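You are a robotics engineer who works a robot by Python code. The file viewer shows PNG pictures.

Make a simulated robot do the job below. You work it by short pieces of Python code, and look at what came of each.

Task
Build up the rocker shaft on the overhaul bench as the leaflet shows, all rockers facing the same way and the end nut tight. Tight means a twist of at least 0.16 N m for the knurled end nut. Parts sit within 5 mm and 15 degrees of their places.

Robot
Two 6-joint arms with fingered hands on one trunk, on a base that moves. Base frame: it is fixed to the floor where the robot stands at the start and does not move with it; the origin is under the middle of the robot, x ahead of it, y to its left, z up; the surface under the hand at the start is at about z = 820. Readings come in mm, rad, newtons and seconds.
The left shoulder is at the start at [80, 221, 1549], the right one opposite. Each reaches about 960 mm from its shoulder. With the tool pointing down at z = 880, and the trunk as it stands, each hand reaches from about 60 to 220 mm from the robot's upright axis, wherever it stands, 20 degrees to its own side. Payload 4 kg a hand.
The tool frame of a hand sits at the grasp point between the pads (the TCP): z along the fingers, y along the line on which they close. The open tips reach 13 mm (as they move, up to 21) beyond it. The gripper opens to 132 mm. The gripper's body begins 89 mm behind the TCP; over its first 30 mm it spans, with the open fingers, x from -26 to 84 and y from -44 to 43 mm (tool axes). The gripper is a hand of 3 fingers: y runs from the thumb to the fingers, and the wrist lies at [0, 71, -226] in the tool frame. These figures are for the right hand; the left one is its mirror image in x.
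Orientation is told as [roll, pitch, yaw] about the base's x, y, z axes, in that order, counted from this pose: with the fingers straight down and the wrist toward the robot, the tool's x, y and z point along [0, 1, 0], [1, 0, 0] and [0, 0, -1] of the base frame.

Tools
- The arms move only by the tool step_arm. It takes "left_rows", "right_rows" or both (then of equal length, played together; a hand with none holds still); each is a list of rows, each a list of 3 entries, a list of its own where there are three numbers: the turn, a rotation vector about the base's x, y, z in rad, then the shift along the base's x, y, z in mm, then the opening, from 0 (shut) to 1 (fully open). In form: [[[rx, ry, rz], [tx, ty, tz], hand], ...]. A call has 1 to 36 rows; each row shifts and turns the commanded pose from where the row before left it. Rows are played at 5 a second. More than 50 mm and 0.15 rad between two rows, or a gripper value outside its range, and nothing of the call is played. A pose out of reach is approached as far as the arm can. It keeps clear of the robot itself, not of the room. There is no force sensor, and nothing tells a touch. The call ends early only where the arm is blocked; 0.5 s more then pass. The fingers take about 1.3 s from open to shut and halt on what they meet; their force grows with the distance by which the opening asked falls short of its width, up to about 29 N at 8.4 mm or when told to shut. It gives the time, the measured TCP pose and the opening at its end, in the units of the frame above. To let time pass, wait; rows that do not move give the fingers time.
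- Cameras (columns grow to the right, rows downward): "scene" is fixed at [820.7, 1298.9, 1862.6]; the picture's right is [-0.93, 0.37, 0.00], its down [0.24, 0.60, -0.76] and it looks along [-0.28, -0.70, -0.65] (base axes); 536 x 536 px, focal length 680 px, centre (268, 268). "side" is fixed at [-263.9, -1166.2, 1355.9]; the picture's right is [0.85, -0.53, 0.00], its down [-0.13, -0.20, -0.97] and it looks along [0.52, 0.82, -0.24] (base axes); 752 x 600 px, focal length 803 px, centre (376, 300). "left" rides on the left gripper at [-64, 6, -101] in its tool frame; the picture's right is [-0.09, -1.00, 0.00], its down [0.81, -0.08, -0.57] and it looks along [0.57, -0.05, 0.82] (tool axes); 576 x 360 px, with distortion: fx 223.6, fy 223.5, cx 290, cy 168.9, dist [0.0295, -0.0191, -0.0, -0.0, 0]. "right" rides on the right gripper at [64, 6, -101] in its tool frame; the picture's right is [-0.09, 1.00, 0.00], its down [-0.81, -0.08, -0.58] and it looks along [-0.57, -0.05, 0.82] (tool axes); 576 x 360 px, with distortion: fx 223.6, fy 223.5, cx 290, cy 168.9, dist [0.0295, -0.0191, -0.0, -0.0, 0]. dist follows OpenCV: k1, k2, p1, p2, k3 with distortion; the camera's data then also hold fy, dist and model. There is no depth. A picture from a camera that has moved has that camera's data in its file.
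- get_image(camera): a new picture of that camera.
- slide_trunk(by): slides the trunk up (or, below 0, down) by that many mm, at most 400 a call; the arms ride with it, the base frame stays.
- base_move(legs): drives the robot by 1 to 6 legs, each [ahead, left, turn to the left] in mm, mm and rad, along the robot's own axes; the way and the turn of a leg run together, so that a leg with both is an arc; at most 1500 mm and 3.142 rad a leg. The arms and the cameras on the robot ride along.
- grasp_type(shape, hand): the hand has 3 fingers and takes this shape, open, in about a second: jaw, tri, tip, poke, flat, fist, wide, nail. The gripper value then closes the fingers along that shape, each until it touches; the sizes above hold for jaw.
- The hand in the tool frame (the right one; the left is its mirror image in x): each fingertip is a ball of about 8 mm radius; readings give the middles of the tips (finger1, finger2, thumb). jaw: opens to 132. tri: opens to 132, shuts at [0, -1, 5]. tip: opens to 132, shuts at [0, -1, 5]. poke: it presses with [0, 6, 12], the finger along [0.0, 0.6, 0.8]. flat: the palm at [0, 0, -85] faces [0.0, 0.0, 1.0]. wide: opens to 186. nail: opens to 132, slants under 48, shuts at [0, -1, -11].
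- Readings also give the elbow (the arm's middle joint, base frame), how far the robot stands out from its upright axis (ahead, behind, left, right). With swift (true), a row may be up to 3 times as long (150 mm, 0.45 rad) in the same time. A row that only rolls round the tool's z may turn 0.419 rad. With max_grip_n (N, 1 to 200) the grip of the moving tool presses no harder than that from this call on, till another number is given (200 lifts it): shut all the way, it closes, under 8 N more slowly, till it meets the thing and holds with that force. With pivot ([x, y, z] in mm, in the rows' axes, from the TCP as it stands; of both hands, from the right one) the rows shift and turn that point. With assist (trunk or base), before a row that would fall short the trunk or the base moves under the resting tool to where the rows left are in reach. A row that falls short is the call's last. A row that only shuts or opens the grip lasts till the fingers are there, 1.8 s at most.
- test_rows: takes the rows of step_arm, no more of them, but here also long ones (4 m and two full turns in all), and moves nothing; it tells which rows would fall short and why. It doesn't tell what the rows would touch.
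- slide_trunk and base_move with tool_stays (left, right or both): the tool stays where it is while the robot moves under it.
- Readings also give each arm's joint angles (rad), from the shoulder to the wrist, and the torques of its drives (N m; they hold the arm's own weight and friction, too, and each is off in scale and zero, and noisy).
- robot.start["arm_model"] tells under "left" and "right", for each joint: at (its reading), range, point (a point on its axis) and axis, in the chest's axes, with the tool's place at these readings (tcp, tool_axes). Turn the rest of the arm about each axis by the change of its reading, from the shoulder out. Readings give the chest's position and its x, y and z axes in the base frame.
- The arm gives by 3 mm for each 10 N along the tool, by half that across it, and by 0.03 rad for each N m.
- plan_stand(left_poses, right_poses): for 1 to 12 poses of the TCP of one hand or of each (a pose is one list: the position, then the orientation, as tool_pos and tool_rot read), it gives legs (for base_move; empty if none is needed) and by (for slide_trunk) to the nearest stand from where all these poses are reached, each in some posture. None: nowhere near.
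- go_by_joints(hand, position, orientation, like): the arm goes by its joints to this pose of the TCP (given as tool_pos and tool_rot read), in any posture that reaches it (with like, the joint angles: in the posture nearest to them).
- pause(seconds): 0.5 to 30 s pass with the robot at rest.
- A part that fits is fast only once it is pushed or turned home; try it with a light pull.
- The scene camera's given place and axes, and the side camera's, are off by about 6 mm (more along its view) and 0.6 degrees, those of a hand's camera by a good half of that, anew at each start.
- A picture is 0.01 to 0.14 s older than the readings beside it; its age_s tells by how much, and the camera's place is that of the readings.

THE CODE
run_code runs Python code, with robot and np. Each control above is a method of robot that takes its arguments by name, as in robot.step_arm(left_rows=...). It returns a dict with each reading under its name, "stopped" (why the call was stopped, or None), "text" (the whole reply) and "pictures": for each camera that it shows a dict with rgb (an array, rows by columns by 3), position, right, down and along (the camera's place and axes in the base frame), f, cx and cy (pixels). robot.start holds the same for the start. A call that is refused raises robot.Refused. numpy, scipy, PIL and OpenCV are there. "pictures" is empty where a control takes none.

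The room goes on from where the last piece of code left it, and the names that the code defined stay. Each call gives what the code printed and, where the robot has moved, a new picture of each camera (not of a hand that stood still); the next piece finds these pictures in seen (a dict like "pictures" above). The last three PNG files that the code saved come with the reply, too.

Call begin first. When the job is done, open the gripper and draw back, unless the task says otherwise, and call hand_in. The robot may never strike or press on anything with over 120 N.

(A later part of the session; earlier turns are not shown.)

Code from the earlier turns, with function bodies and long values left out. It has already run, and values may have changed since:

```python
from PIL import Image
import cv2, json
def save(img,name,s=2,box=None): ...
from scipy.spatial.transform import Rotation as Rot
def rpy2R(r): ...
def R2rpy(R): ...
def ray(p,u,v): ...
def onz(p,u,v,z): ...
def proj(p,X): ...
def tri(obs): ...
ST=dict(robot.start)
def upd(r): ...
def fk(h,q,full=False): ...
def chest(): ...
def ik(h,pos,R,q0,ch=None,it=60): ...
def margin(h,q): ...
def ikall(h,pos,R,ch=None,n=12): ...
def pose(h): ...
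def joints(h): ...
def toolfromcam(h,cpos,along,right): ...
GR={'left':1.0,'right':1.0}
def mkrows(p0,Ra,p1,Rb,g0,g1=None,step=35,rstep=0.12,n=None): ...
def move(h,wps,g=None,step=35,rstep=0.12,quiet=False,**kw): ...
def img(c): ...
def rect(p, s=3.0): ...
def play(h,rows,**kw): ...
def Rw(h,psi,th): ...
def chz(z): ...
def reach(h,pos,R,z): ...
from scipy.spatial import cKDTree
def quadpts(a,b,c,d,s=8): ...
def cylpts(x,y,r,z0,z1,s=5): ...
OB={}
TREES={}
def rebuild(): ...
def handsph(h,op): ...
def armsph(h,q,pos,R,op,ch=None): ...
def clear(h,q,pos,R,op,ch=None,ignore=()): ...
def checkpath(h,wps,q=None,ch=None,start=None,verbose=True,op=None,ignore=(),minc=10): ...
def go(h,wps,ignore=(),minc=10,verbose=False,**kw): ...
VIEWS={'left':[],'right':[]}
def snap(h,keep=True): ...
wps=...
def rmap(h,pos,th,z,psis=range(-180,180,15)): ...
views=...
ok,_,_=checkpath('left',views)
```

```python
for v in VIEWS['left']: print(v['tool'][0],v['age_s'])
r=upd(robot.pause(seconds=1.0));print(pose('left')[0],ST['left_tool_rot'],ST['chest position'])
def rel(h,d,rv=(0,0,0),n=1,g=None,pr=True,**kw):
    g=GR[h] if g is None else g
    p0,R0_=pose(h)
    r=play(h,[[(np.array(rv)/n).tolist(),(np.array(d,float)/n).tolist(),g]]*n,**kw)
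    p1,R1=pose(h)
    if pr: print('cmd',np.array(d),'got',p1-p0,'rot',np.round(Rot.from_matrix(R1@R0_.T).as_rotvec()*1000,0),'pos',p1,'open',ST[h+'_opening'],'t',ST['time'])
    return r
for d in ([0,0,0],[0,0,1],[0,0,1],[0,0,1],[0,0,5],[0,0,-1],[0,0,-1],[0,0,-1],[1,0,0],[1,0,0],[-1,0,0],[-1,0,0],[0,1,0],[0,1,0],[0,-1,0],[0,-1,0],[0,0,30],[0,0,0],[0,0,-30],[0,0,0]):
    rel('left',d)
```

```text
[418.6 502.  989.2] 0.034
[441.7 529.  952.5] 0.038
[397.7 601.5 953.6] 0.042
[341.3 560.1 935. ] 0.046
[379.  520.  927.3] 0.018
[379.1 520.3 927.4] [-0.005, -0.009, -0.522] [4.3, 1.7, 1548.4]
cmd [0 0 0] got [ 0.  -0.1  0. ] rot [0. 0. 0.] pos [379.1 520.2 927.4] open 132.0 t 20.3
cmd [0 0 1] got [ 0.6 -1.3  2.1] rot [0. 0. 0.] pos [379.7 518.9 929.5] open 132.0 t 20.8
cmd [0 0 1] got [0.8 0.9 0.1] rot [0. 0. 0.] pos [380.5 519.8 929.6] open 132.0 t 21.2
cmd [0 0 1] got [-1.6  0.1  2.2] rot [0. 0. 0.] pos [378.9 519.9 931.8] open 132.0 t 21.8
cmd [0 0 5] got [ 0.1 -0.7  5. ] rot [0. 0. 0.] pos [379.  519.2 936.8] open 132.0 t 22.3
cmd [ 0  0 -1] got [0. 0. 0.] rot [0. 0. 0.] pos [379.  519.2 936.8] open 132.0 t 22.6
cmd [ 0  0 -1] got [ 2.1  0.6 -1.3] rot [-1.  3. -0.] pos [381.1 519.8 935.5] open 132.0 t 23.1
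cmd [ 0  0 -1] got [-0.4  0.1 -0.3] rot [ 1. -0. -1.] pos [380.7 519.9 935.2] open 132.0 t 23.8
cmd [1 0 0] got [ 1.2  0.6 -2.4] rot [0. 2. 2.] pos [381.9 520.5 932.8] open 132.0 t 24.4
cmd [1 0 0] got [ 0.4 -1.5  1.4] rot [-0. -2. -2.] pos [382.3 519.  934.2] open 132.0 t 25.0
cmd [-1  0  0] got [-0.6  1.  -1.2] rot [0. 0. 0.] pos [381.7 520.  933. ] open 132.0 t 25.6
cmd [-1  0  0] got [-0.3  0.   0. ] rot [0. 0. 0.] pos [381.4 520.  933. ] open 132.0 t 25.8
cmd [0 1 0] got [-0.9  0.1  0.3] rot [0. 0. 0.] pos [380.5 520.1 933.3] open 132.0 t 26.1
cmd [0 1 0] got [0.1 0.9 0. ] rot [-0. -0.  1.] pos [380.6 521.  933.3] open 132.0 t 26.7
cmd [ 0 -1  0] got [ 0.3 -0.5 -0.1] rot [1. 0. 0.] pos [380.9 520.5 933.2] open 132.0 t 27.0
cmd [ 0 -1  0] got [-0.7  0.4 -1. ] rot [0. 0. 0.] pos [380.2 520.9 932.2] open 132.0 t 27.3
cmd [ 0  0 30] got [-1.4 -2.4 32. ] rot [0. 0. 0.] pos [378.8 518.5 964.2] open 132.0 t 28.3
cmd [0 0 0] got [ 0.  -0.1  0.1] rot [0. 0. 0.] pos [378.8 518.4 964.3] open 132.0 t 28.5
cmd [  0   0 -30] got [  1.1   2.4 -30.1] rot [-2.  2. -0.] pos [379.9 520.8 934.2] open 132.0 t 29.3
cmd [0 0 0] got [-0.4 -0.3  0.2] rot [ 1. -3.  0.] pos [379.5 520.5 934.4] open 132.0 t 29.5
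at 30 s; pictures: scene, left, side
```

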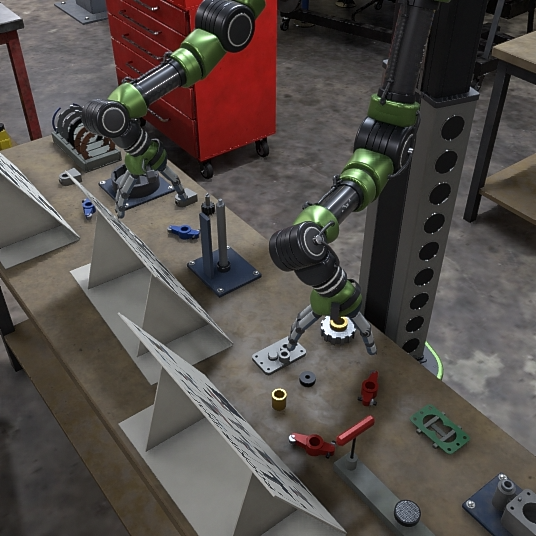

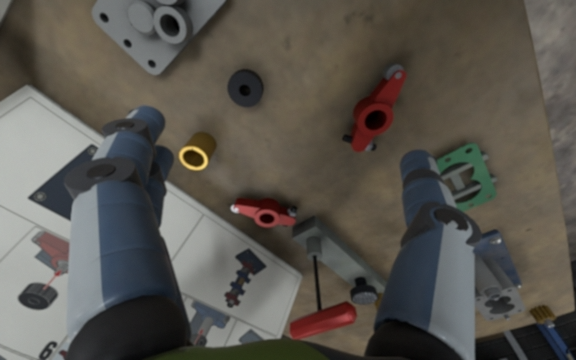

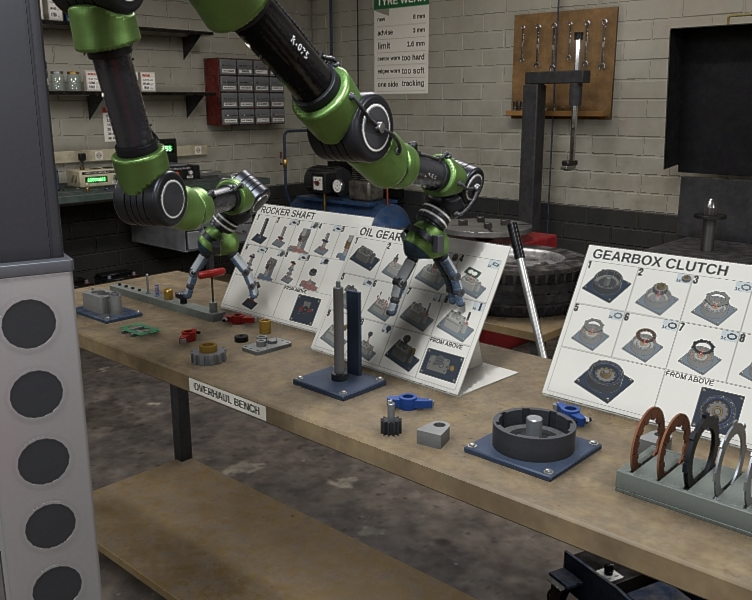

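```python
def gray(p): return cv2.cvtColor(np.ascontiguousarray(p['rgb']).astype(np.uint8),cv2.COLOR_RGB2GRAY).astype(np.float32)
def track(a,b,uv,w=22):
    pts=np.array(uv,np.float32).reshape(-1,1,2)
    q,st,e=cv2.calcOpticalFlowPyrLK(gray(a).astype(np.uint8),gray(b).astype(np.uint8),pts,None,winSize=(2*w+1,2*w+1),maxLevel=2,criteria=(3,50,0.001))
    return q.reshape(-1,2)
ref=snap('left',False); uv=[(245,88),(374,118),(266,216)]
X=[onz(ref,u,v,835) for u,v in uv]
cum=np.zeros(3)
for d in ([1,0,0],[1,0,0],[1,0,0],[-1,0,0],[-1,0,0],[-1,0,0],[0,1,0],[0,1,0],[0,1,0],[0,-1,0],[0,-1,0],[0,-1,0],[.5,0,0],[.5,0,0],[-.5,0,0],[-.5,0,0],[0,0,20],[0,0,-20]):
    rel('left',d,pr=False);cum+=d
    b=snap('left',False);q=track(ref,b,uv)
    dz=cum[2]
    sh=np.array([X[i]-onz(ref,*q[i],835-dz) for i in range(3)])
    print('cum',cum,'read',b['tool'][0]-ref['tool'][0],'image',sh[:,:2].mean(0),sh[:,:2].std(0),'q',b['q']*1000-ref['q']*1000)
```

```text
cum [1. 0. 0.] read [ 0.1  0.2 -0.2] image [0.1 0. ] [0.09 0.1 ] q [0. 0. 0. 0. 0. 0. 0.]
cum [2. 0. 0.] read [ 3.3  0.2 -1.2] image [ 1.2  -1.07] [0.44 0.46] q [-3.  3.  0. -7.  1.  2.  5.]
cum [3. 0. 0.] read [ 3.4  0.3 -1.1] image [ 1.47 -0.9 ] [0.46 0.39] q [-3.  3.  0. -7.  1.  2.  5.]
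cum [2. 0. 0.] read [ 2.2 -0.7 -0.3] image [ 1.32 -0.65] [0.09 0.13] q [-3.  1.  0. -1.  1.  0.  3.]
cum [1. 0. 0.] read [ 1.9 -0.8 -0.3] image [ 0.97 -0.82] [0.08 0.1 ] q [-2.  1.  0. -1.  1.  0.  3.]
cum [0. 0. 0.] read [ 1.2  0.7 -0.8] image [ 0.67 -0.44] [0.11 0.13] q [-2.  1.  0.  0.  1.  0.  2.]
cum [0. 1. 0.] read [1.3 1.5 0.6] image [0.33 0.83] [0.12 0.15] q [ 0.  1.  0.  2.  0.  0. -2.]
cum [0. 2. 0.] read [ 1.1  2.3 -1. ] image [-0.56  0.64] [0.29 0.31] q [ 2.  1.  0. -3.  0.  3.  0.]
cum [0. 3. 0.] read [ 1.4  1.5 -1.9] image [0.28 1.46] [0.49 0.26] q [ 4.  5.  0. -8.  0.  5.  0.]
cum [0. 2. 0.] read [1.8 2.4 0.6] image [-0.17  1.09] [0.06 0.11] q [ 2.  0.  0.  0.  0.  2. -2.]
cum [0. 1. 0.] read [2.3 2.3 0.3] image [0.27 0.67] [0.08 0.09] q [ 2.  1.  0. -1.  0.  2.  0.]
cum [0. 0. 0.] read [ 0.9 -0.2 -0.7] image [-0.04 -0.55] [0.2  0.07] q [0. 0. 0. 2. 0. 0. 2.]
cum [0.5 0.  0. ] read [ 0.3 -0.8  0.8] image [-0.36 -0.65] [0.15 0.15] q [-2. -4.  0.  7.  0. -2.  0.]
cum [1. 0. 0.] read [ 0.2 -0.9  0.8] image [-0.52 -0.7 ] [0.23 0.15] q [-2. -4.  0.  7.  0. -2.  0.]
cum [0.5 0.  0. ] read [ 1.1 -1.3  0.8] image [ 0.17 -0.76] [0.08 0.08] q [-2. -2.  0.  6.  0. -2.  0.]
cum [0. 0. 0.] read [ 1.  -1.4  0.9] image [ 0.17 -0.73] [0.11 0.13] q [-2. -2.  0.  6.  0. -2.  0.]
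cum [ 0.  0. 20.] read [ 0.3 -1.5 19.1] image [-1.27 -2.43] [0.3  0.08] q [ -2. -11.   0.  72. -11. -49. -37.]
cum [0. 0. 0.] read [-0.3 -1.8  0.5] image [-2.06 -2.65] [0.21 0.33] q [-2. -9.  0. 11.  0. -2.  0.]
at 38 s; pictures: scene, side
```

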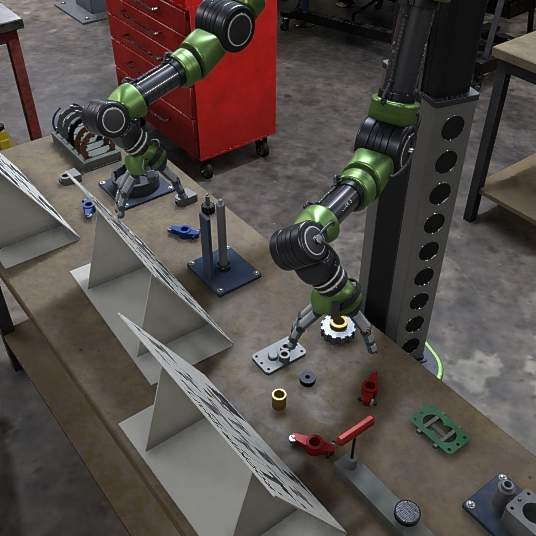

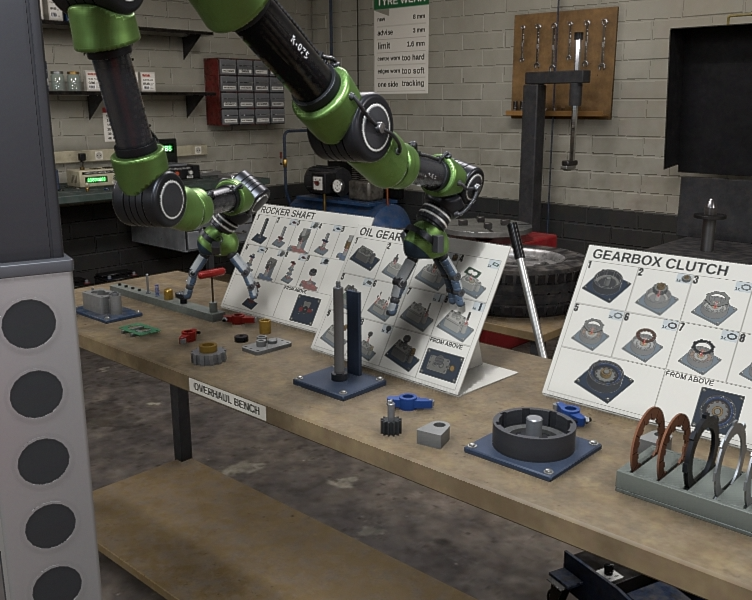

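```python
wps=[([560,-40,1000],rpy2R([0,-0.3,0])),([500,-100,1040],rpy2R([0,-0.7,0.3])),([450,-90,1030],Rw('right',20,35)),([420,20,1020],Rw('right',50,25))]
ok,_,_=checkpath('right',wps)
```

```text
wp [ 560.  -40. 1000.] [-0.36  0.37  0.    1.39  0.16 -2.01  0.42] err 0.150 mg 0.00 {'oilleaf': 35}
  wp [ 500. -100. 1040.] [-0.27 -0.07  0.    2.    0.   -1.93 -0.03] err 0.000 mg 0.07 {}
  wp [ 450.  -90. 1030.] [-0.6  -0.29  0.    2.08 -0.83 -1.44 -1.13] err 0.000 mg 0.49 {}
  wp [ 420.   20. 1020.] [-0.76 -0.18  0.    2.02 -0.66 -1.37 -1.54] err 0.000 mg 0.55 {}
  ok False min margin 0.00 max jump 0.24
at 38 s; pictures: none, as the robot has not moved
```

```python
for first in (([575,-10,990],rpy2R([0,-0.35,0])),([580,-20,990],rpy2R([0,-0.5,0])),([570,-50,990],rpy2R([0,-0.55,0]))):
    wps=[first,([500,-100,1030],rpy2R([0,-0.75,0.3])),([450,-90,1030],Rw('right',20,35)),([420,40,1040],Rw('right',50,25))]
    ok,_,_=checkpath('right',wps)
    if ok: break
if ok:
    move('right',wps); a=snap('right'); save(a,'a.png',2.5)
```

```text
wp [575. -10. 990.] [-0.41  0.41  0.    1.29  0.15 -2.01  0.45] err 0.014 mg 0.00 {'oilleaf': 30}
  wp [ 500. -100. 1030.] [-0.27 -0.11  0.    2.    0.   -1.84 -0.03] err 0.000 mg 0.17 {}
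  wp [ 450.  -90. 1030.] [-0.6  -0.29  0.    2.08 -0.83 -1.44 -1.13] err 0.000 mg 0.49 {}
  wp [ 420.   40. 1040.] [-0.8  -0.14  0.    2.03 -0.67 -1.44 -1.55] err 0.000 mg 0.54 {}
  ok False min margin 0.00 max jump 0.18
  wp [580. -20. 990.] [-0.42  0.32  0.    1.42  0.09 -1.91  0.44] err 0.000 mg 0.09 {'oilleaf': 29}
  wp [ 500. -100. 1030.] [-0.27 -0.11  0.    2.    0.   -1.84 -0.03] err 0.000 mg 0.17 {}
  wp [ 450.  -90. 1030.] [-0.6  -0.29  0.    2.08 -0.83 -1.44 -1.13] err 0.000 mg 0.49 {}
  wp [ 420.   40. 1040.] [-0.8  -0.14  0.    2.03 -0.67 -1.44 -1.55] err 0.000 mg 0.54 {}
  ok False min margin 0.00 max jump 0.17
  wp [570. -50. 990.] [-0.38  0.23  0.    1.53  0.06 -1.9   0.39] err 0.000 mg 0.11 {'oilleaf': 31}
  wp [ 500. -100. 1030.] [-0.27 -0.11  0.    2.    0.   -1.84 -0.03] err 0.000 mg 0.17 {}
  wp [ 450.  -90. 1030.] [-0.6  -0.29  0.    2.08 -0.83 -1.44 -1.13] err 0.000 mg 0.49 {}
  wp [ 420.   40. 1040.] [-0.8  -0.14  0.    2.03 -0.67 -1.44 -1.55] err 0.000 mg 0.54 {}
  ok False min margin 0.00 max jump 0.21
at 38 s; pictures: none, as the robot has not moved
```

```python
wps=[([585,10,986],rpy2R([0,-0.3,0])),([570,-40,990],rpy2R([0,-0.55,0])),([500,-100,1030],rpy2R([0,-0.75,0.3])),([450,-90,1030],Rw('right',20,35)),([420,40,1040],Rw('right',50,25))]
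ok,_,_=checkpath('right',wps)
rows=[];p,R=pose('right')
for w in wps: rows+=mkrows(p,R,*w,1.0);p,R=np.array(w[0],float),w[1]
print(len(rows),robot.test_rows(right_rows=rows[:36])['text'])
```

```text
wp [585.  10. 986.] [-0.43  0.5   0.    1.14  0.18 -2.    0.47] err 0.000 mg 0.01 {'oilleaf': 28}
  wp [570. -40. 990.] [-0.4   0.24  0.    1.52  0.06 -1.89  0.41] err 0.000 mg 0.11 {}
  wp [ 500. -100. 1030.] [-0.27 -0.11  0.    2.    0.   -1.84 -0.03] err 0.000 mg 0.17 {}
  wp [ 450.  -90. 1030.] [-0.6  -0.29  0.    2.08 -0.83 -1.44 -1.13] err 0.000 mg 0.49 {}
  wp [ 420.   40. 1040.] [-0.8  -0.14  0.    2.03 -0.67 -1.44 -1.55] err 0.000 mg 0.54 {}
  ok False min margin 0.00 max jump 0.15
29 right hand would fall short: row 1, 2, 3, 4, 5, 6, 7, 8, 9, 10, 12, 15, 19 (row 1: joint 5 at its end (1 is at the shoulder); short by 4.0 mm and 0.087 rad; another posture of the arm reaches the last pose; with assist the robot looks for a place from which the rows are in reach)
right fingertips at the last pose, as now bent (base frame): [[356.0, 79.0, 1032.0], [370.0, 95.0, 1042.0], [477.0, -9.0, 1038.0]]
at 38 s; pictures: scene, side
```

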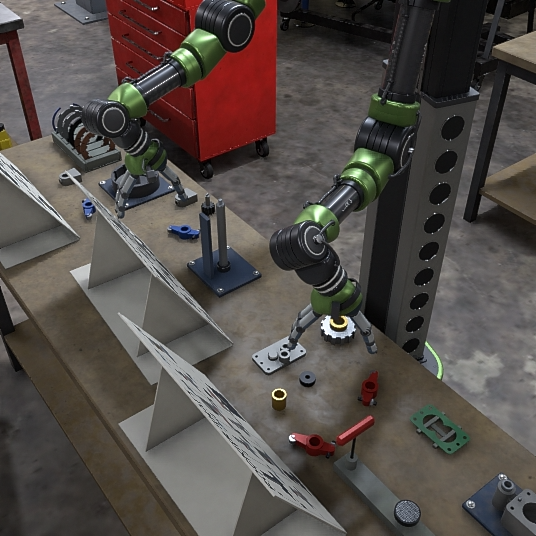

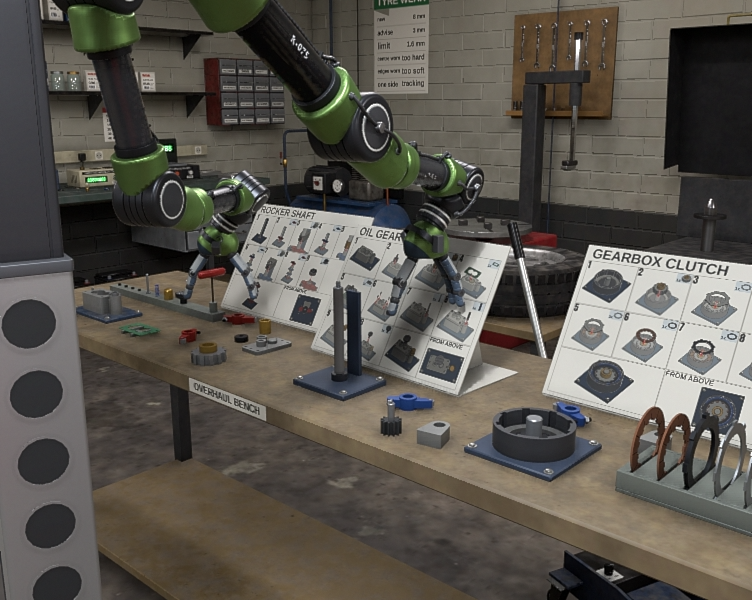

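```python
def checkjoint(h,q1,q0=None,op=None,ignore=()):
    q0=joints(h) if q0 is None else q0;cp,cR=chest();cl={};op=ST[h+'_opening'] if op is None else op
    zmin=1e9
    for u in np.linspace(0,1,40):
        q=q0*(1-u)+np.array(q1)*u;t,R=fk(h,q);t=cR@t+cp;R=cR@R;zmin=min(zmin,t[2])
        for k,v in clear(h,q,t,R,op,None,ignore).items(): cl[k]=min(cl.get(k,1e9),v)
    print('  joint path clear',{k:round(v) for k,v in cl.items() if v<80},'zmin',round(zmin))
    return min(cl.values())
def goj(h,pos,R,q0,minc=20,do=True):
    q,e=ik(h,pos,R,q0);print('  q',q,'e',round(e,4),'mg %.2f'%margin(h,q))
    assert e<0.005
    c=checkjoint(h,q)
    assert c>minc
    if do:
        r=upd(robot.go_by_joints(hand=h,position=[float(x) for x in pos],orientation=R2rpy(R).tolist(),like=q.tolist()))
        print(h,'at',pose(h)[0],joints(h),r['stopped'],'t',ST['time'])
        return r
r=goj('right',[500,-90,1010],rpy2R([0,-0.9,0.1]),[-0.27,-0.1,0,2,0,-1.7,0])
print(r['text'][:300])
```

```text
q [-0.39 -0.19  0.    1.96 -0.06 -1.58  0.28] e 0.0 mg 0.43
  joint path clear {'oilleaf': 19, 'post': 71, 'gear': 53, 'bench': 67} zmin 932
Traceback (most recent call last):
  File "code18", line 19, in <module>
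    r=goj('right',[500,-90,1010],rpy2R([0,-0.9,0.1]),[-0.27,-0.1,0,2,0,-1.7,0])
  File "code18", line 14, in goj
    assert c>minc
           ^^^^^^
AssertionError
at 38 s; pictures: none, as the robot has not moved
```

```python
for pos,rp in (([450,-130,1000],[0,-0.8,0.1]),([430,-150,1020],[0,-0.8,0.3]),([440,-130,1020],[0,-0.6,0.7])):
    try: goj('right',pos,rpy2R(rp),[-0.27,-0.1,0,2,0,-1.7,0],do=False)
    except AssertionError: print('no')
```

```text
q [-0.3  -0.3   0.    2.06 -0.02 -1.67  0.2 ] e 0.0 mg 0.34
  joint path clear {'oilleaf': 23, 'post': 79, 'gear': 16, 'bench': 59} zmin 922
no
  q [-0.15 -0.36  0.    2.17  0.02 -1.71 -0.15] e 0.0 mg 0.30
  joint path clear {'oilleaf': 22, 'gear': 19, 'bench': 64} zmin 926
no
  q [-0.15 -0.17  0.    2.07 -0.06 -1.98 -0.57] e 0.0001 mg 0.03
  joint path clear {'oilleaf': 24, 'gear': 53} zmin 953
at 38 s; pictures: none, as the robot has not moved
```

```python
r=goj('right',[450,-110,1060],Rw('right',10,35),[-0.5,-0.2,0,2,-0.8,-1.5,-1],minc=18)
print(r['text'][:200])
```

```text
q [-0.6  -0.26  0.    2.14 -0.88 -1.63 -1.09] e 0.0001 mg 0.37
  joint path clear {'oilleaf': 19, 'shaft': 65, 'post': 57} zmin 945
right at [ 450.5 -109.9 1059.1] [-0.6  -0.26  0.    2.14 -0.88 -1.64 -1.09] None t 41.9
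time: 41.9
left_tool_pos: [379.0, 518.2, 935.2]
left_tool_rot: [-0.006, -0.007, -0.523]
left_opening: 132.0
left_shape: jaw
left_fingertips: [[-11.7, 74.2, 4.6], [12.0, 73.5, 4.6], [0.1, -75.1, 3.8]]
at 42 s; pictures: scene, right, side
```

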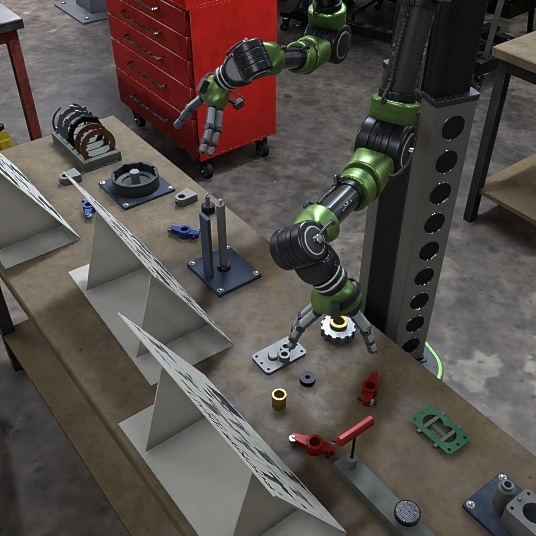

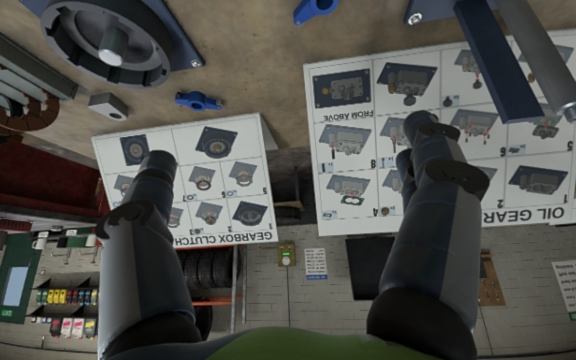

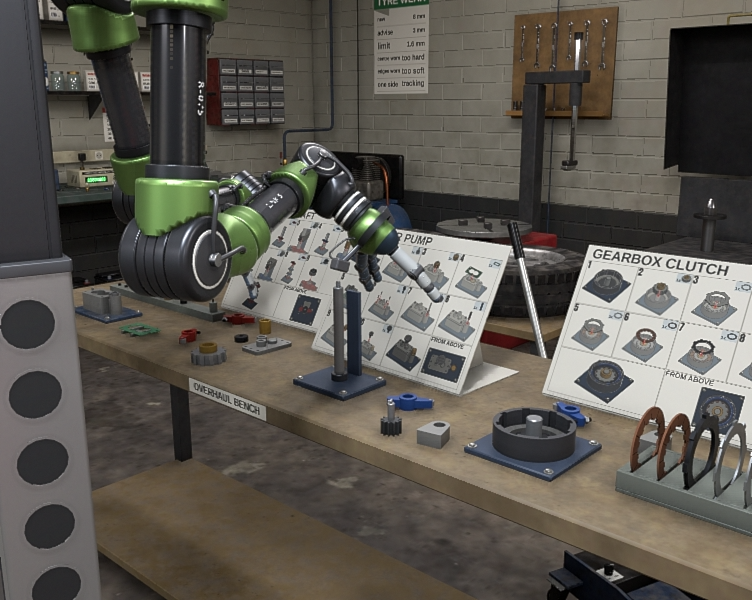

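```python
CMD={h:pose(h) for h in('left','right')}
def sync(h): CMD[h]=pose(h)
def play(h,rows,**kw):
    r=None
    for i in range(0,len(rows),36):
        ch=rows[i:i+36]
        r=upd(robot.step_arm(**{h+'_rows':ch},**kw))
        GR[h]=ch[-1][2]
        p,R=CMD[h]
        for w in ch: p=p+np.array(w[1]);R=Rot.from_rotvec(w[0]).as_matrix()@R
        CMD[h]=(p,R)
        extra=[l for l in r['text'].split('\n') if l and not l.startswith(('time','left_','right_','trunk travel','robot x','stands out','chest','left joints allow','right joints allow'))]
        if extra: print('NOTE',extra)
        if r['stopped'] or any('short' in l for l in extra) or np.linalg.norm(pose(h)[0]-p)>15:
            print('STOPPED/SHORT',r['stopped'],pose(h)[0]-p);sync(h);raise RuntimeError('stopped')
    return r
def move(h,wps,g=None,step=35,rstep=0.12,quiet=False,**kw):
    p,R=CMD[h];rows=[];g0=GR[h] if g is None else g
    for w in wps:
        p1=np.array(w[0],float);R1=R if w[1] is None else w[1]
        rows+=mkrows(p,R,p1,R1,g0,step=step,rstep=rstep);p,R=p1,R1
    r=play(h,rows,**kw)
    pm,Rm=pose(h)
    if not quiet: print(h,'at',pm,'err',pm-p,'aerr',np.round(Rot.from_matrix(Rm@R.T).as_rotvec()*1000),'open',ST[h+'_opening'],'t',ST['time'])
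    return r
views=[([440,70,1030],Rw('right',65,20)),([465,115,1025],Rw('right',80,35)),([470,125,1060],Rw('right',85,0)),([440,100,1030],Rw('right',45,40)),([440,60,950],Rw('right',75,20))]
ok,mm,_=checkpath('right',views)
```

```text
wp [ 440.   70. 1030.] [-0.76 -0.03  0.    1.91 -0.54 -1.33 -1.84] err 0.000 mg 0.66 {}
  wp [ 465.  115. 1025.] [-0.64 -0.03  0.    1.82 -0.21 -0.92 -2.04] err 0.000 mg 0.75 {'post': 31}
  wp [ 470.  125. 1060.] [-0.83  0.29  0.    1.64 -0.54 -1.47 -2.3 ] err 0.000 mg 0.53 {'post': 32}
  wp [ 440.  100. 1030.] [-0.91 -0.11  0.    1.88 -0.82 -1.28 -1.14] err 0.000 mg 0.69 {}
  wp [440.  60. 950.] [-0.69 -0.07  0.    1.72 -0.45 -1.01 -1.95] err 0.000 mg 0.84 {}
  ok True min margin 0.40 max jump 0.10
at 42 s; pictures: none, as the robot has not moved
```

```python
ims=[]
for w in views:
    move('right',[w]);ims.append(snap('right'))
save(np.vstack([np.hstack([i['rgb'] for i in ims[0:2]]),np.hstack([i['rgb'] for i in ims[2:4]])]),'a.png',1.6)
```

```text
right at [ 437.5   68.3 1033.6] err [-2.5 -1.7  3.6] aerr [-1.  1. -2.] open 131.9 t 44.4
right at [ 463.9  112.9 1025.7] err [-1.1 -2.1  0.7] aerr [-4.  1. -1.] open 131.9 t 45.7
right at [ 468.7  126.1 1061.1] err [-1.3  1.1  1.1] aerr [-2. -1.  4.] open 131.9 t 47.5
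right at [ 439.4   97.9 1031.7] err [-0.6 -2.1  1.7] aerr [3. 2. 1.] open 131.9 t 50.0
right at [440.5  61.5 953.3] err [0.5 1.5 3.3] aerr [-4. -1.  2.] open 131.9 t 51.6
at 52 s; pictures: scene, right, side, a.png
```

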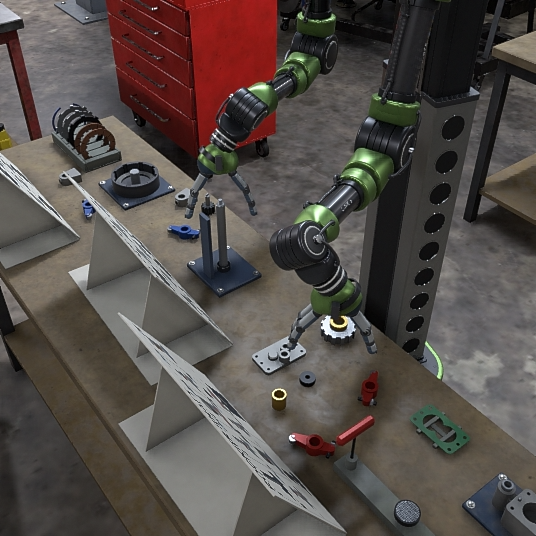

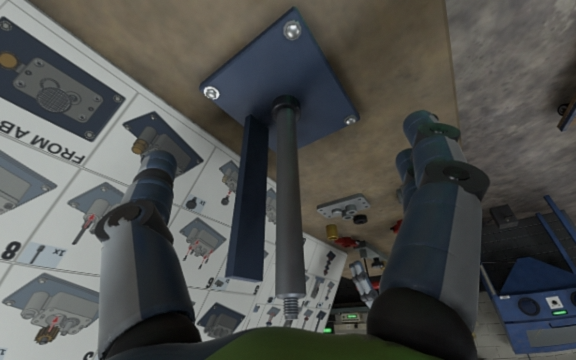

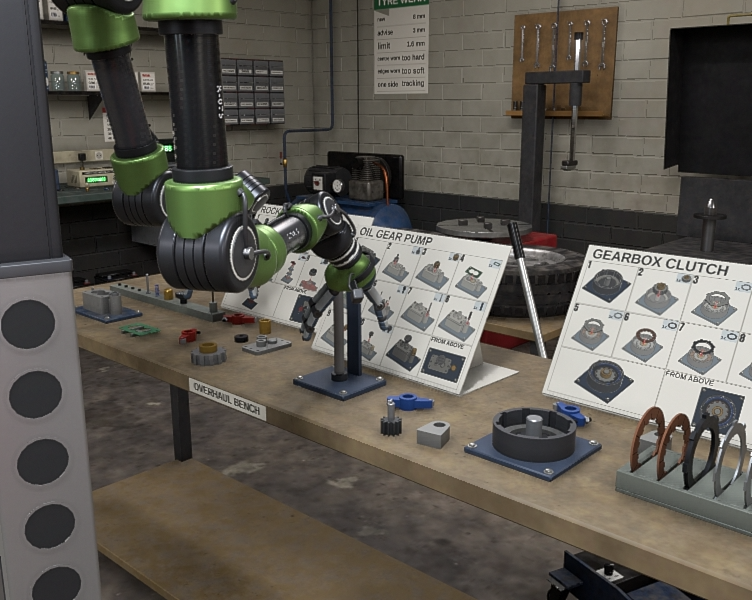

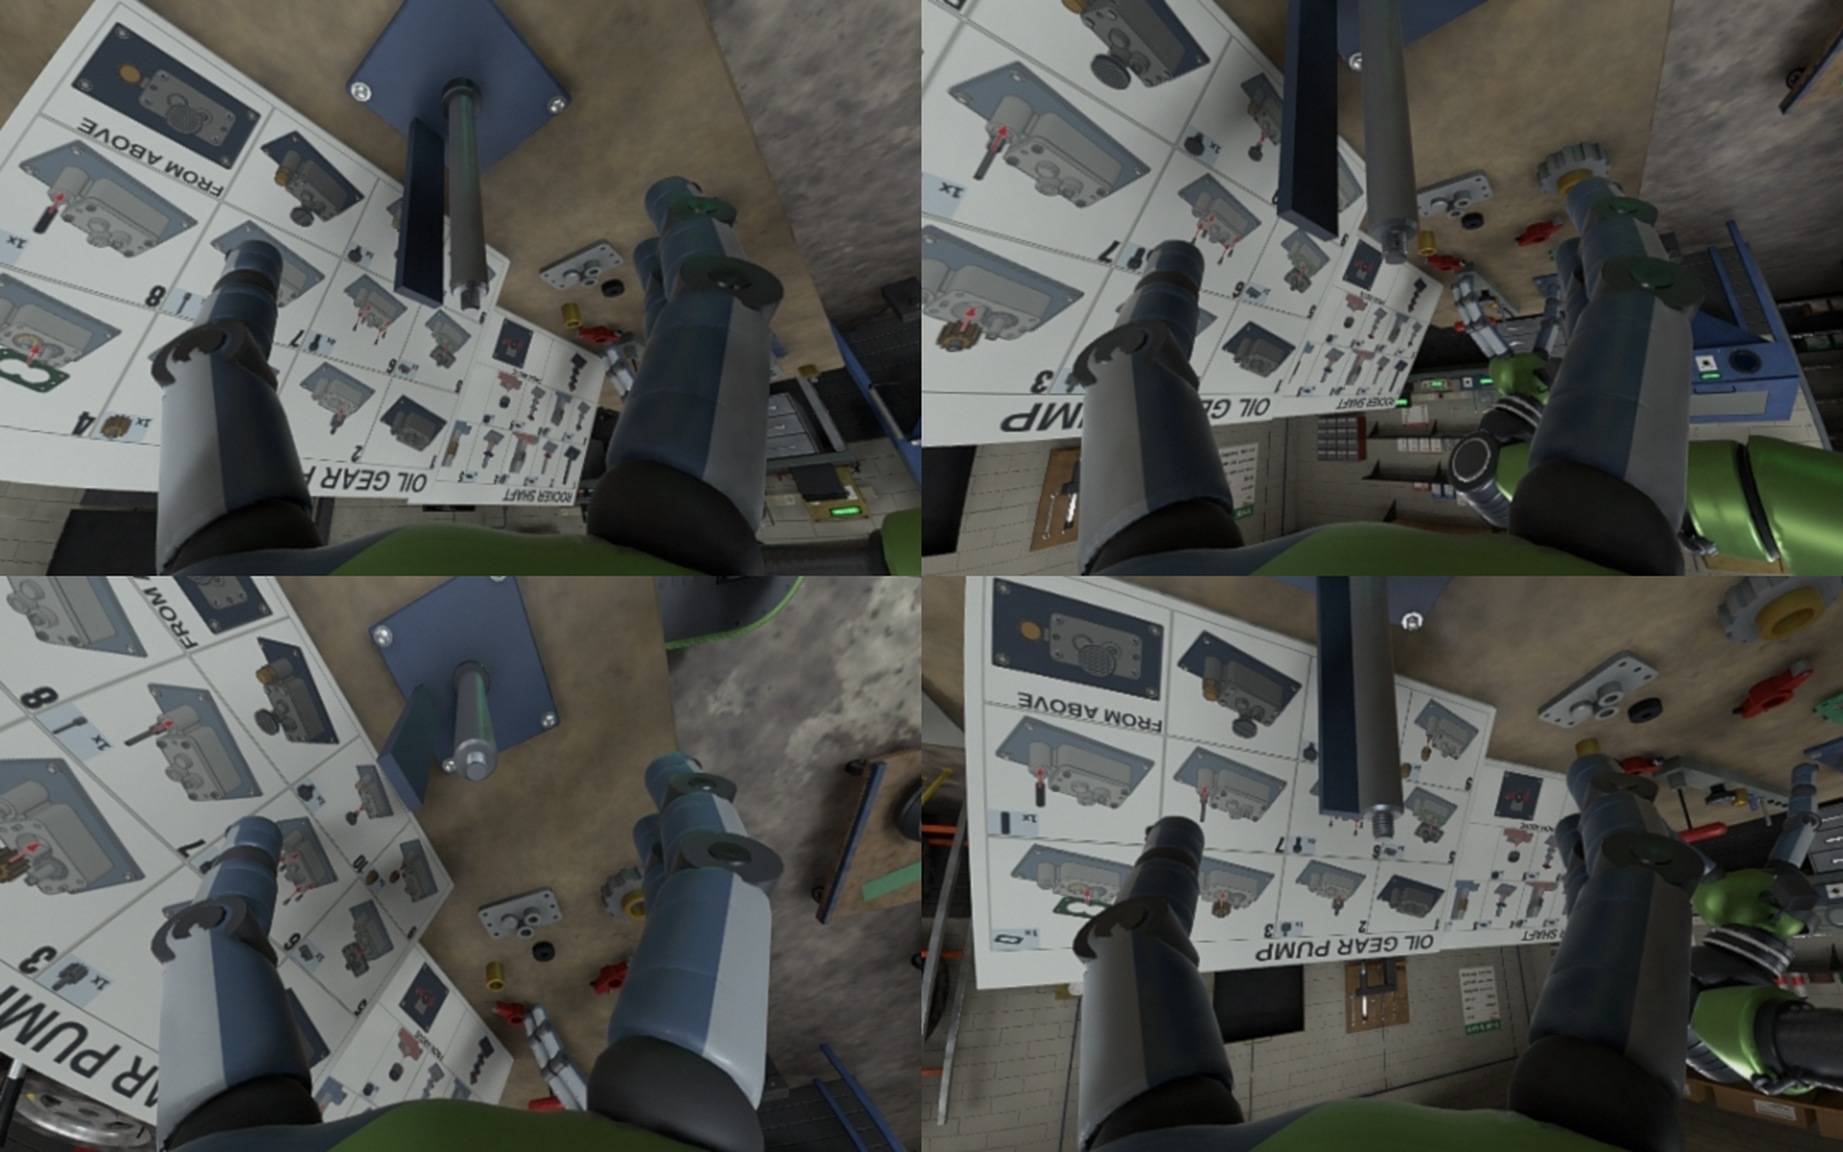

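```python
from PIL import ImageDraw
def crop(p,box,s=6,grid=10,marks=(),lines=(),gamma=1.0):
    a=p['rgb'] if isinstance(p,dict) else p
    if gamma!=1: a=(255*(a/255.)**gamma)
    im=Image.fromarray(np.asarray(a).astype(np.uint8)).crop(box);im=im.resize((int(im.width*s),int(im.height*s)),Image.BICUBIC)
    d=ImageDraw.Draw(im)
    T=lambda u,v:((u-box[0]+.5)*s,(v-box[1]+.5)*s)
    if grid:
        for u in range(-(-box[0]//grid)*grid,box[2],grid):
            x=T(u,0)[0];d.line([x,0,x,6],fill='yellow');d.text((x+2,6),str(u),fill='yellow')
        for v in range(-(-box[1]//grid)*grid,box[3],grid):
            y=T(0,v)[1];d.line([0,y,6,y],fill='yellow');d.text((7,y-5),str(v),fill='yellow')
    for m in marks:
        x,y=T(*m[:2]);d.ellipse([x-1.5,y-1.5,x+1.5,y+1.5],fill=m[2] if len(m)>2 else 'lime')
    for l in lines:
        col='lime'
        if isinstance(l,tuple): l,col=l
        d.line([T(*x) for x in l],fill=col)
    return im
def sheet(ims,name,cols=2):
    w=max(i.width for i in ims);h=max(i.height for i in ims);rows=-(-len(ims)//cols)
    o=Image.new('RGB',(w*cols,h*rows))
    for k,i in enumerate(ims): o.paste(i,((k%cols)*w,(k//cols)*h))
    o.save(name)
VR=VIEWS['right']
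sheet([crop(VR[0],(230,140,330,210),8,gamma=.7),crop(VR[1],(215,110,315,180),8,gamma=.7),crop(VR[2],(225,85,325,155),8,gamma=.7),crop(VR[3],(230,115,330,185),8,gamma=.7),crop(VR[4],(220,265,320,335),8,gamma=.7),crop(VR[4],(220,75,320,145),8,gamma=.7)],'a.png')
```

```text
at 52 s; pictures: a.png
```

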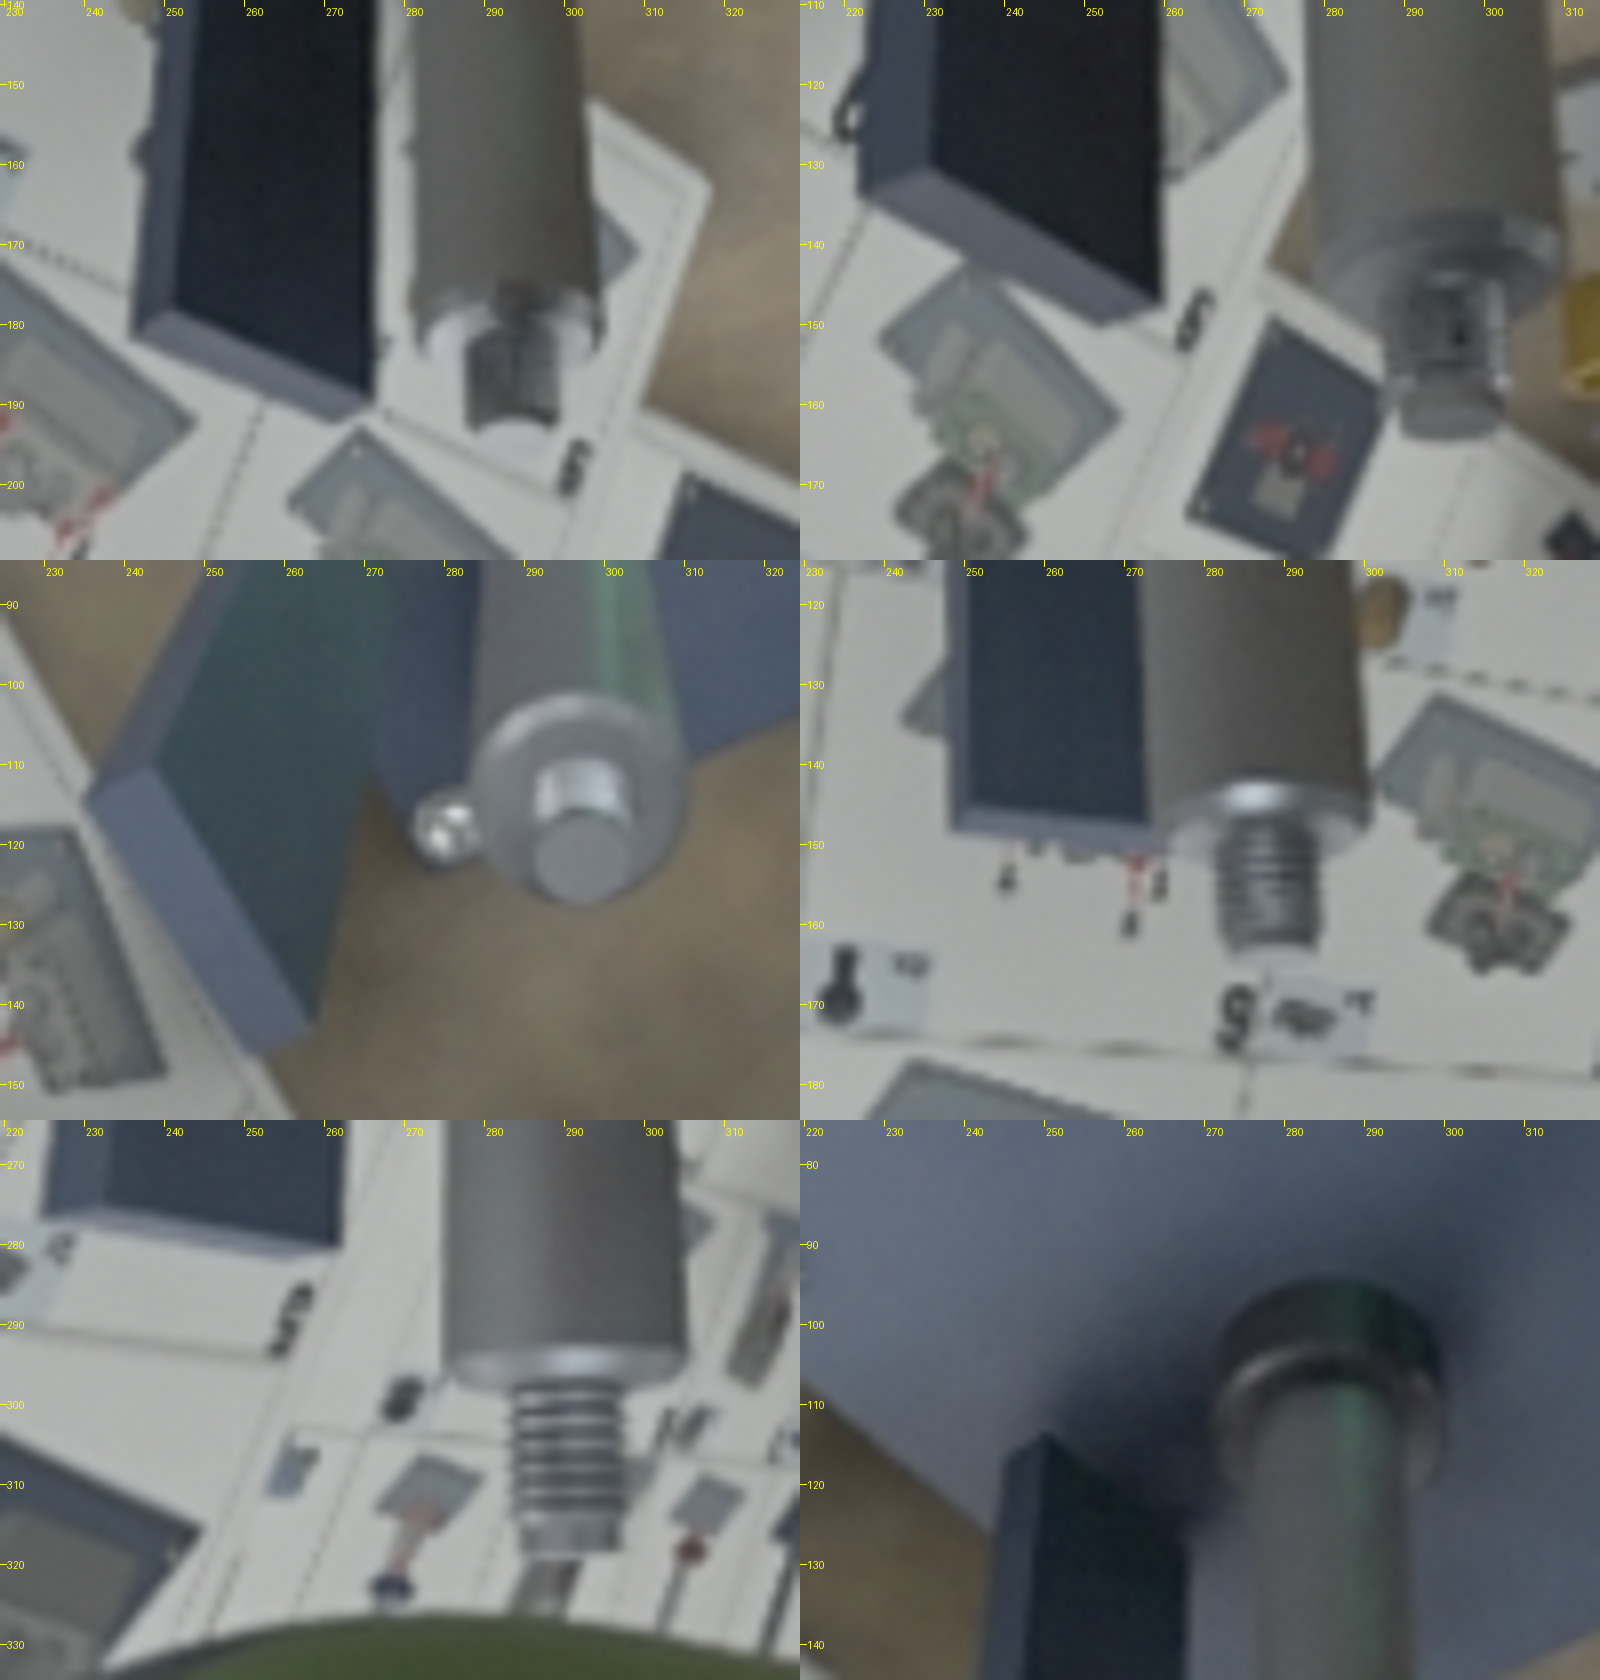

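```python
views=[([460,0,960],Rw('right',70,5)),([510,-20,910],Rw('right',70,-15)),([490,-130,930],Rw('right',50,-12)),([520,-150,930],Rw('right',90,-15)),([690,-230,945],Rw('right',40,-10)),([700,-330,985],Rw('right',20,-10))]
ok,mm,_=checkpath('right',views)
```

```text
wp [460.   0. 960.] [-0.64  0.    0.    1.71 -0.55 -1.27 -2.08] err 0.000 mg 0.74 {}
  wp [510. -20. 910.] [-0.63  0.28  0.    1.19 -0.73 -1.3  -2.12] err 0.000 mg 0.71 {}
  wp [ 490. -130.  930.] [-0.42  0.12  0.    1.47 -0.71 -1.45 -2.06] err 0.000 mg 0.56 {'gear': 45}
  wp [ 520. -150.  930.] [-0.34  0.03  0.    1.57 -0.49 -1.02 -2.77] err 0.000 mg 0.24 {'gear': 41}
  wp [ 690. -230.  945.] [-0.12  0.75  0.    0.53 -0.75 -1.11 -1.92] err 0.000 mg 0.49 {}
  wp [ 700. -330.  985.] [ 0.04  0.96  0.    0.23 -0.78 -1.17 -1.72] err 0.001 mg 0.20 {}
  ok True min margin 0.20 max jump 0.18
at 52 s; pictures: none, as the robot has not moved
```

```python
ims=[]
for w in views[:4]:
    move('right',[w]);ims.append(snap('right'))
save(np.vstack([np.hstack([i['rgb'] for i in ims[0:2]]),np.hstack([i['rgb'] for i in ims[2:4]])]),'a.png',1.6)
go('left',[([380,500,980],Rw('left',10,10)),([400,450,1130],Rw('left',-10,30))],verbose=True)
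go('right',[([540,-170,1080],Rw('right',60,0))],verbose=True)
def trunk(by):
    r=upd(robot.slide_trunk(by=by))
    for h in CMD: sync(h)
    print('trunk',ST['chest position'],r['stopped'],pose('left')[0],pose('right')[0])
trunk(-120)
views=[([690,-230,935],Rw('right',40,-10)),([720,-320,950],Rw('right',10,-10)),([740,-350,950],Rw('right',-20,-10))]
ok,mm,_=checkpath('right',views)
```

```text
right at [460.4   0.  962.8] err [0.4 0.  2.8] aerr [-1.  2.  0.] open 131.9 t 52.8
right at [509.2 -20.7 912. ] err [-0.8 -0.7  2. ] aerr [ 1. -0. -3.] open 131.9 t 54.0
right at [ 492.8 -129.1  932.3] err [2.8 0.9 2.3] aerr [ 5.  2. -4.] open 131.9 t 55.4
right at [ 519.6 -149.5  932.7] err [-0.4  0.5  2.7] aerr [-1. -3. -2.] open 131.9 t 57.2
  wp [380. 500. 980.] [ 0.64 -0.1   0.    1.87 -0.56 -1.32 -1.95] err 0.000 mg 0.69 {}
  wp [ 400.  450. 1130.] [ 0.74 -0.21  0.    2.35 -0.1  -1.3  -2.3 ] err 0.000 mg 0.22 {}
  ok True min margin 0.18 max jump 0.06
left at [ 400.4  452.  1126.9] err [ 0.4  2.  -3.1] aerr [ 3. -4.  1.] open 132.0 t 60.3
  wp [ 540. -170. 1080.] [-0.21  0.14  0.    1.91 -0.45 -1.5  -2.5 ] err 0.000 mg 0.50 {}
  ok True min margin 0.26 max jump 0.04
right at [ 541.7 -168.5 1082.6] err [1.7 1.5 2.6] aerr [ 2.  3. -1.] open 131.9 t 61.9
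trunk [2.5, 1.5, 1429.9] None [ 401.3  452.2 1008.5] [ 541.6 -168.4  961.7]
  wp [ 690. -230.  935.] [-0.12  0.65  0.    1.05 -0.67 -1.42 -2.21] err 0.000 mg 0.59 {}
  wp [ 720. -320.  950.] [ 0.03  0.99  0.    0.44 -0.72 -1.46 -1.75] err 0.000 mg 0.41 {}
  wp [ 740. -350.  950.] [ 0.11  1.02  0.    0.43 -0.61 -1.77 -1.41] err 0.186 mg 0.23 {'rack': 34}
  ok False min margin 0.23 max jump 0.18
at 64 s; pictures: scene, right, left, side, a.png
```

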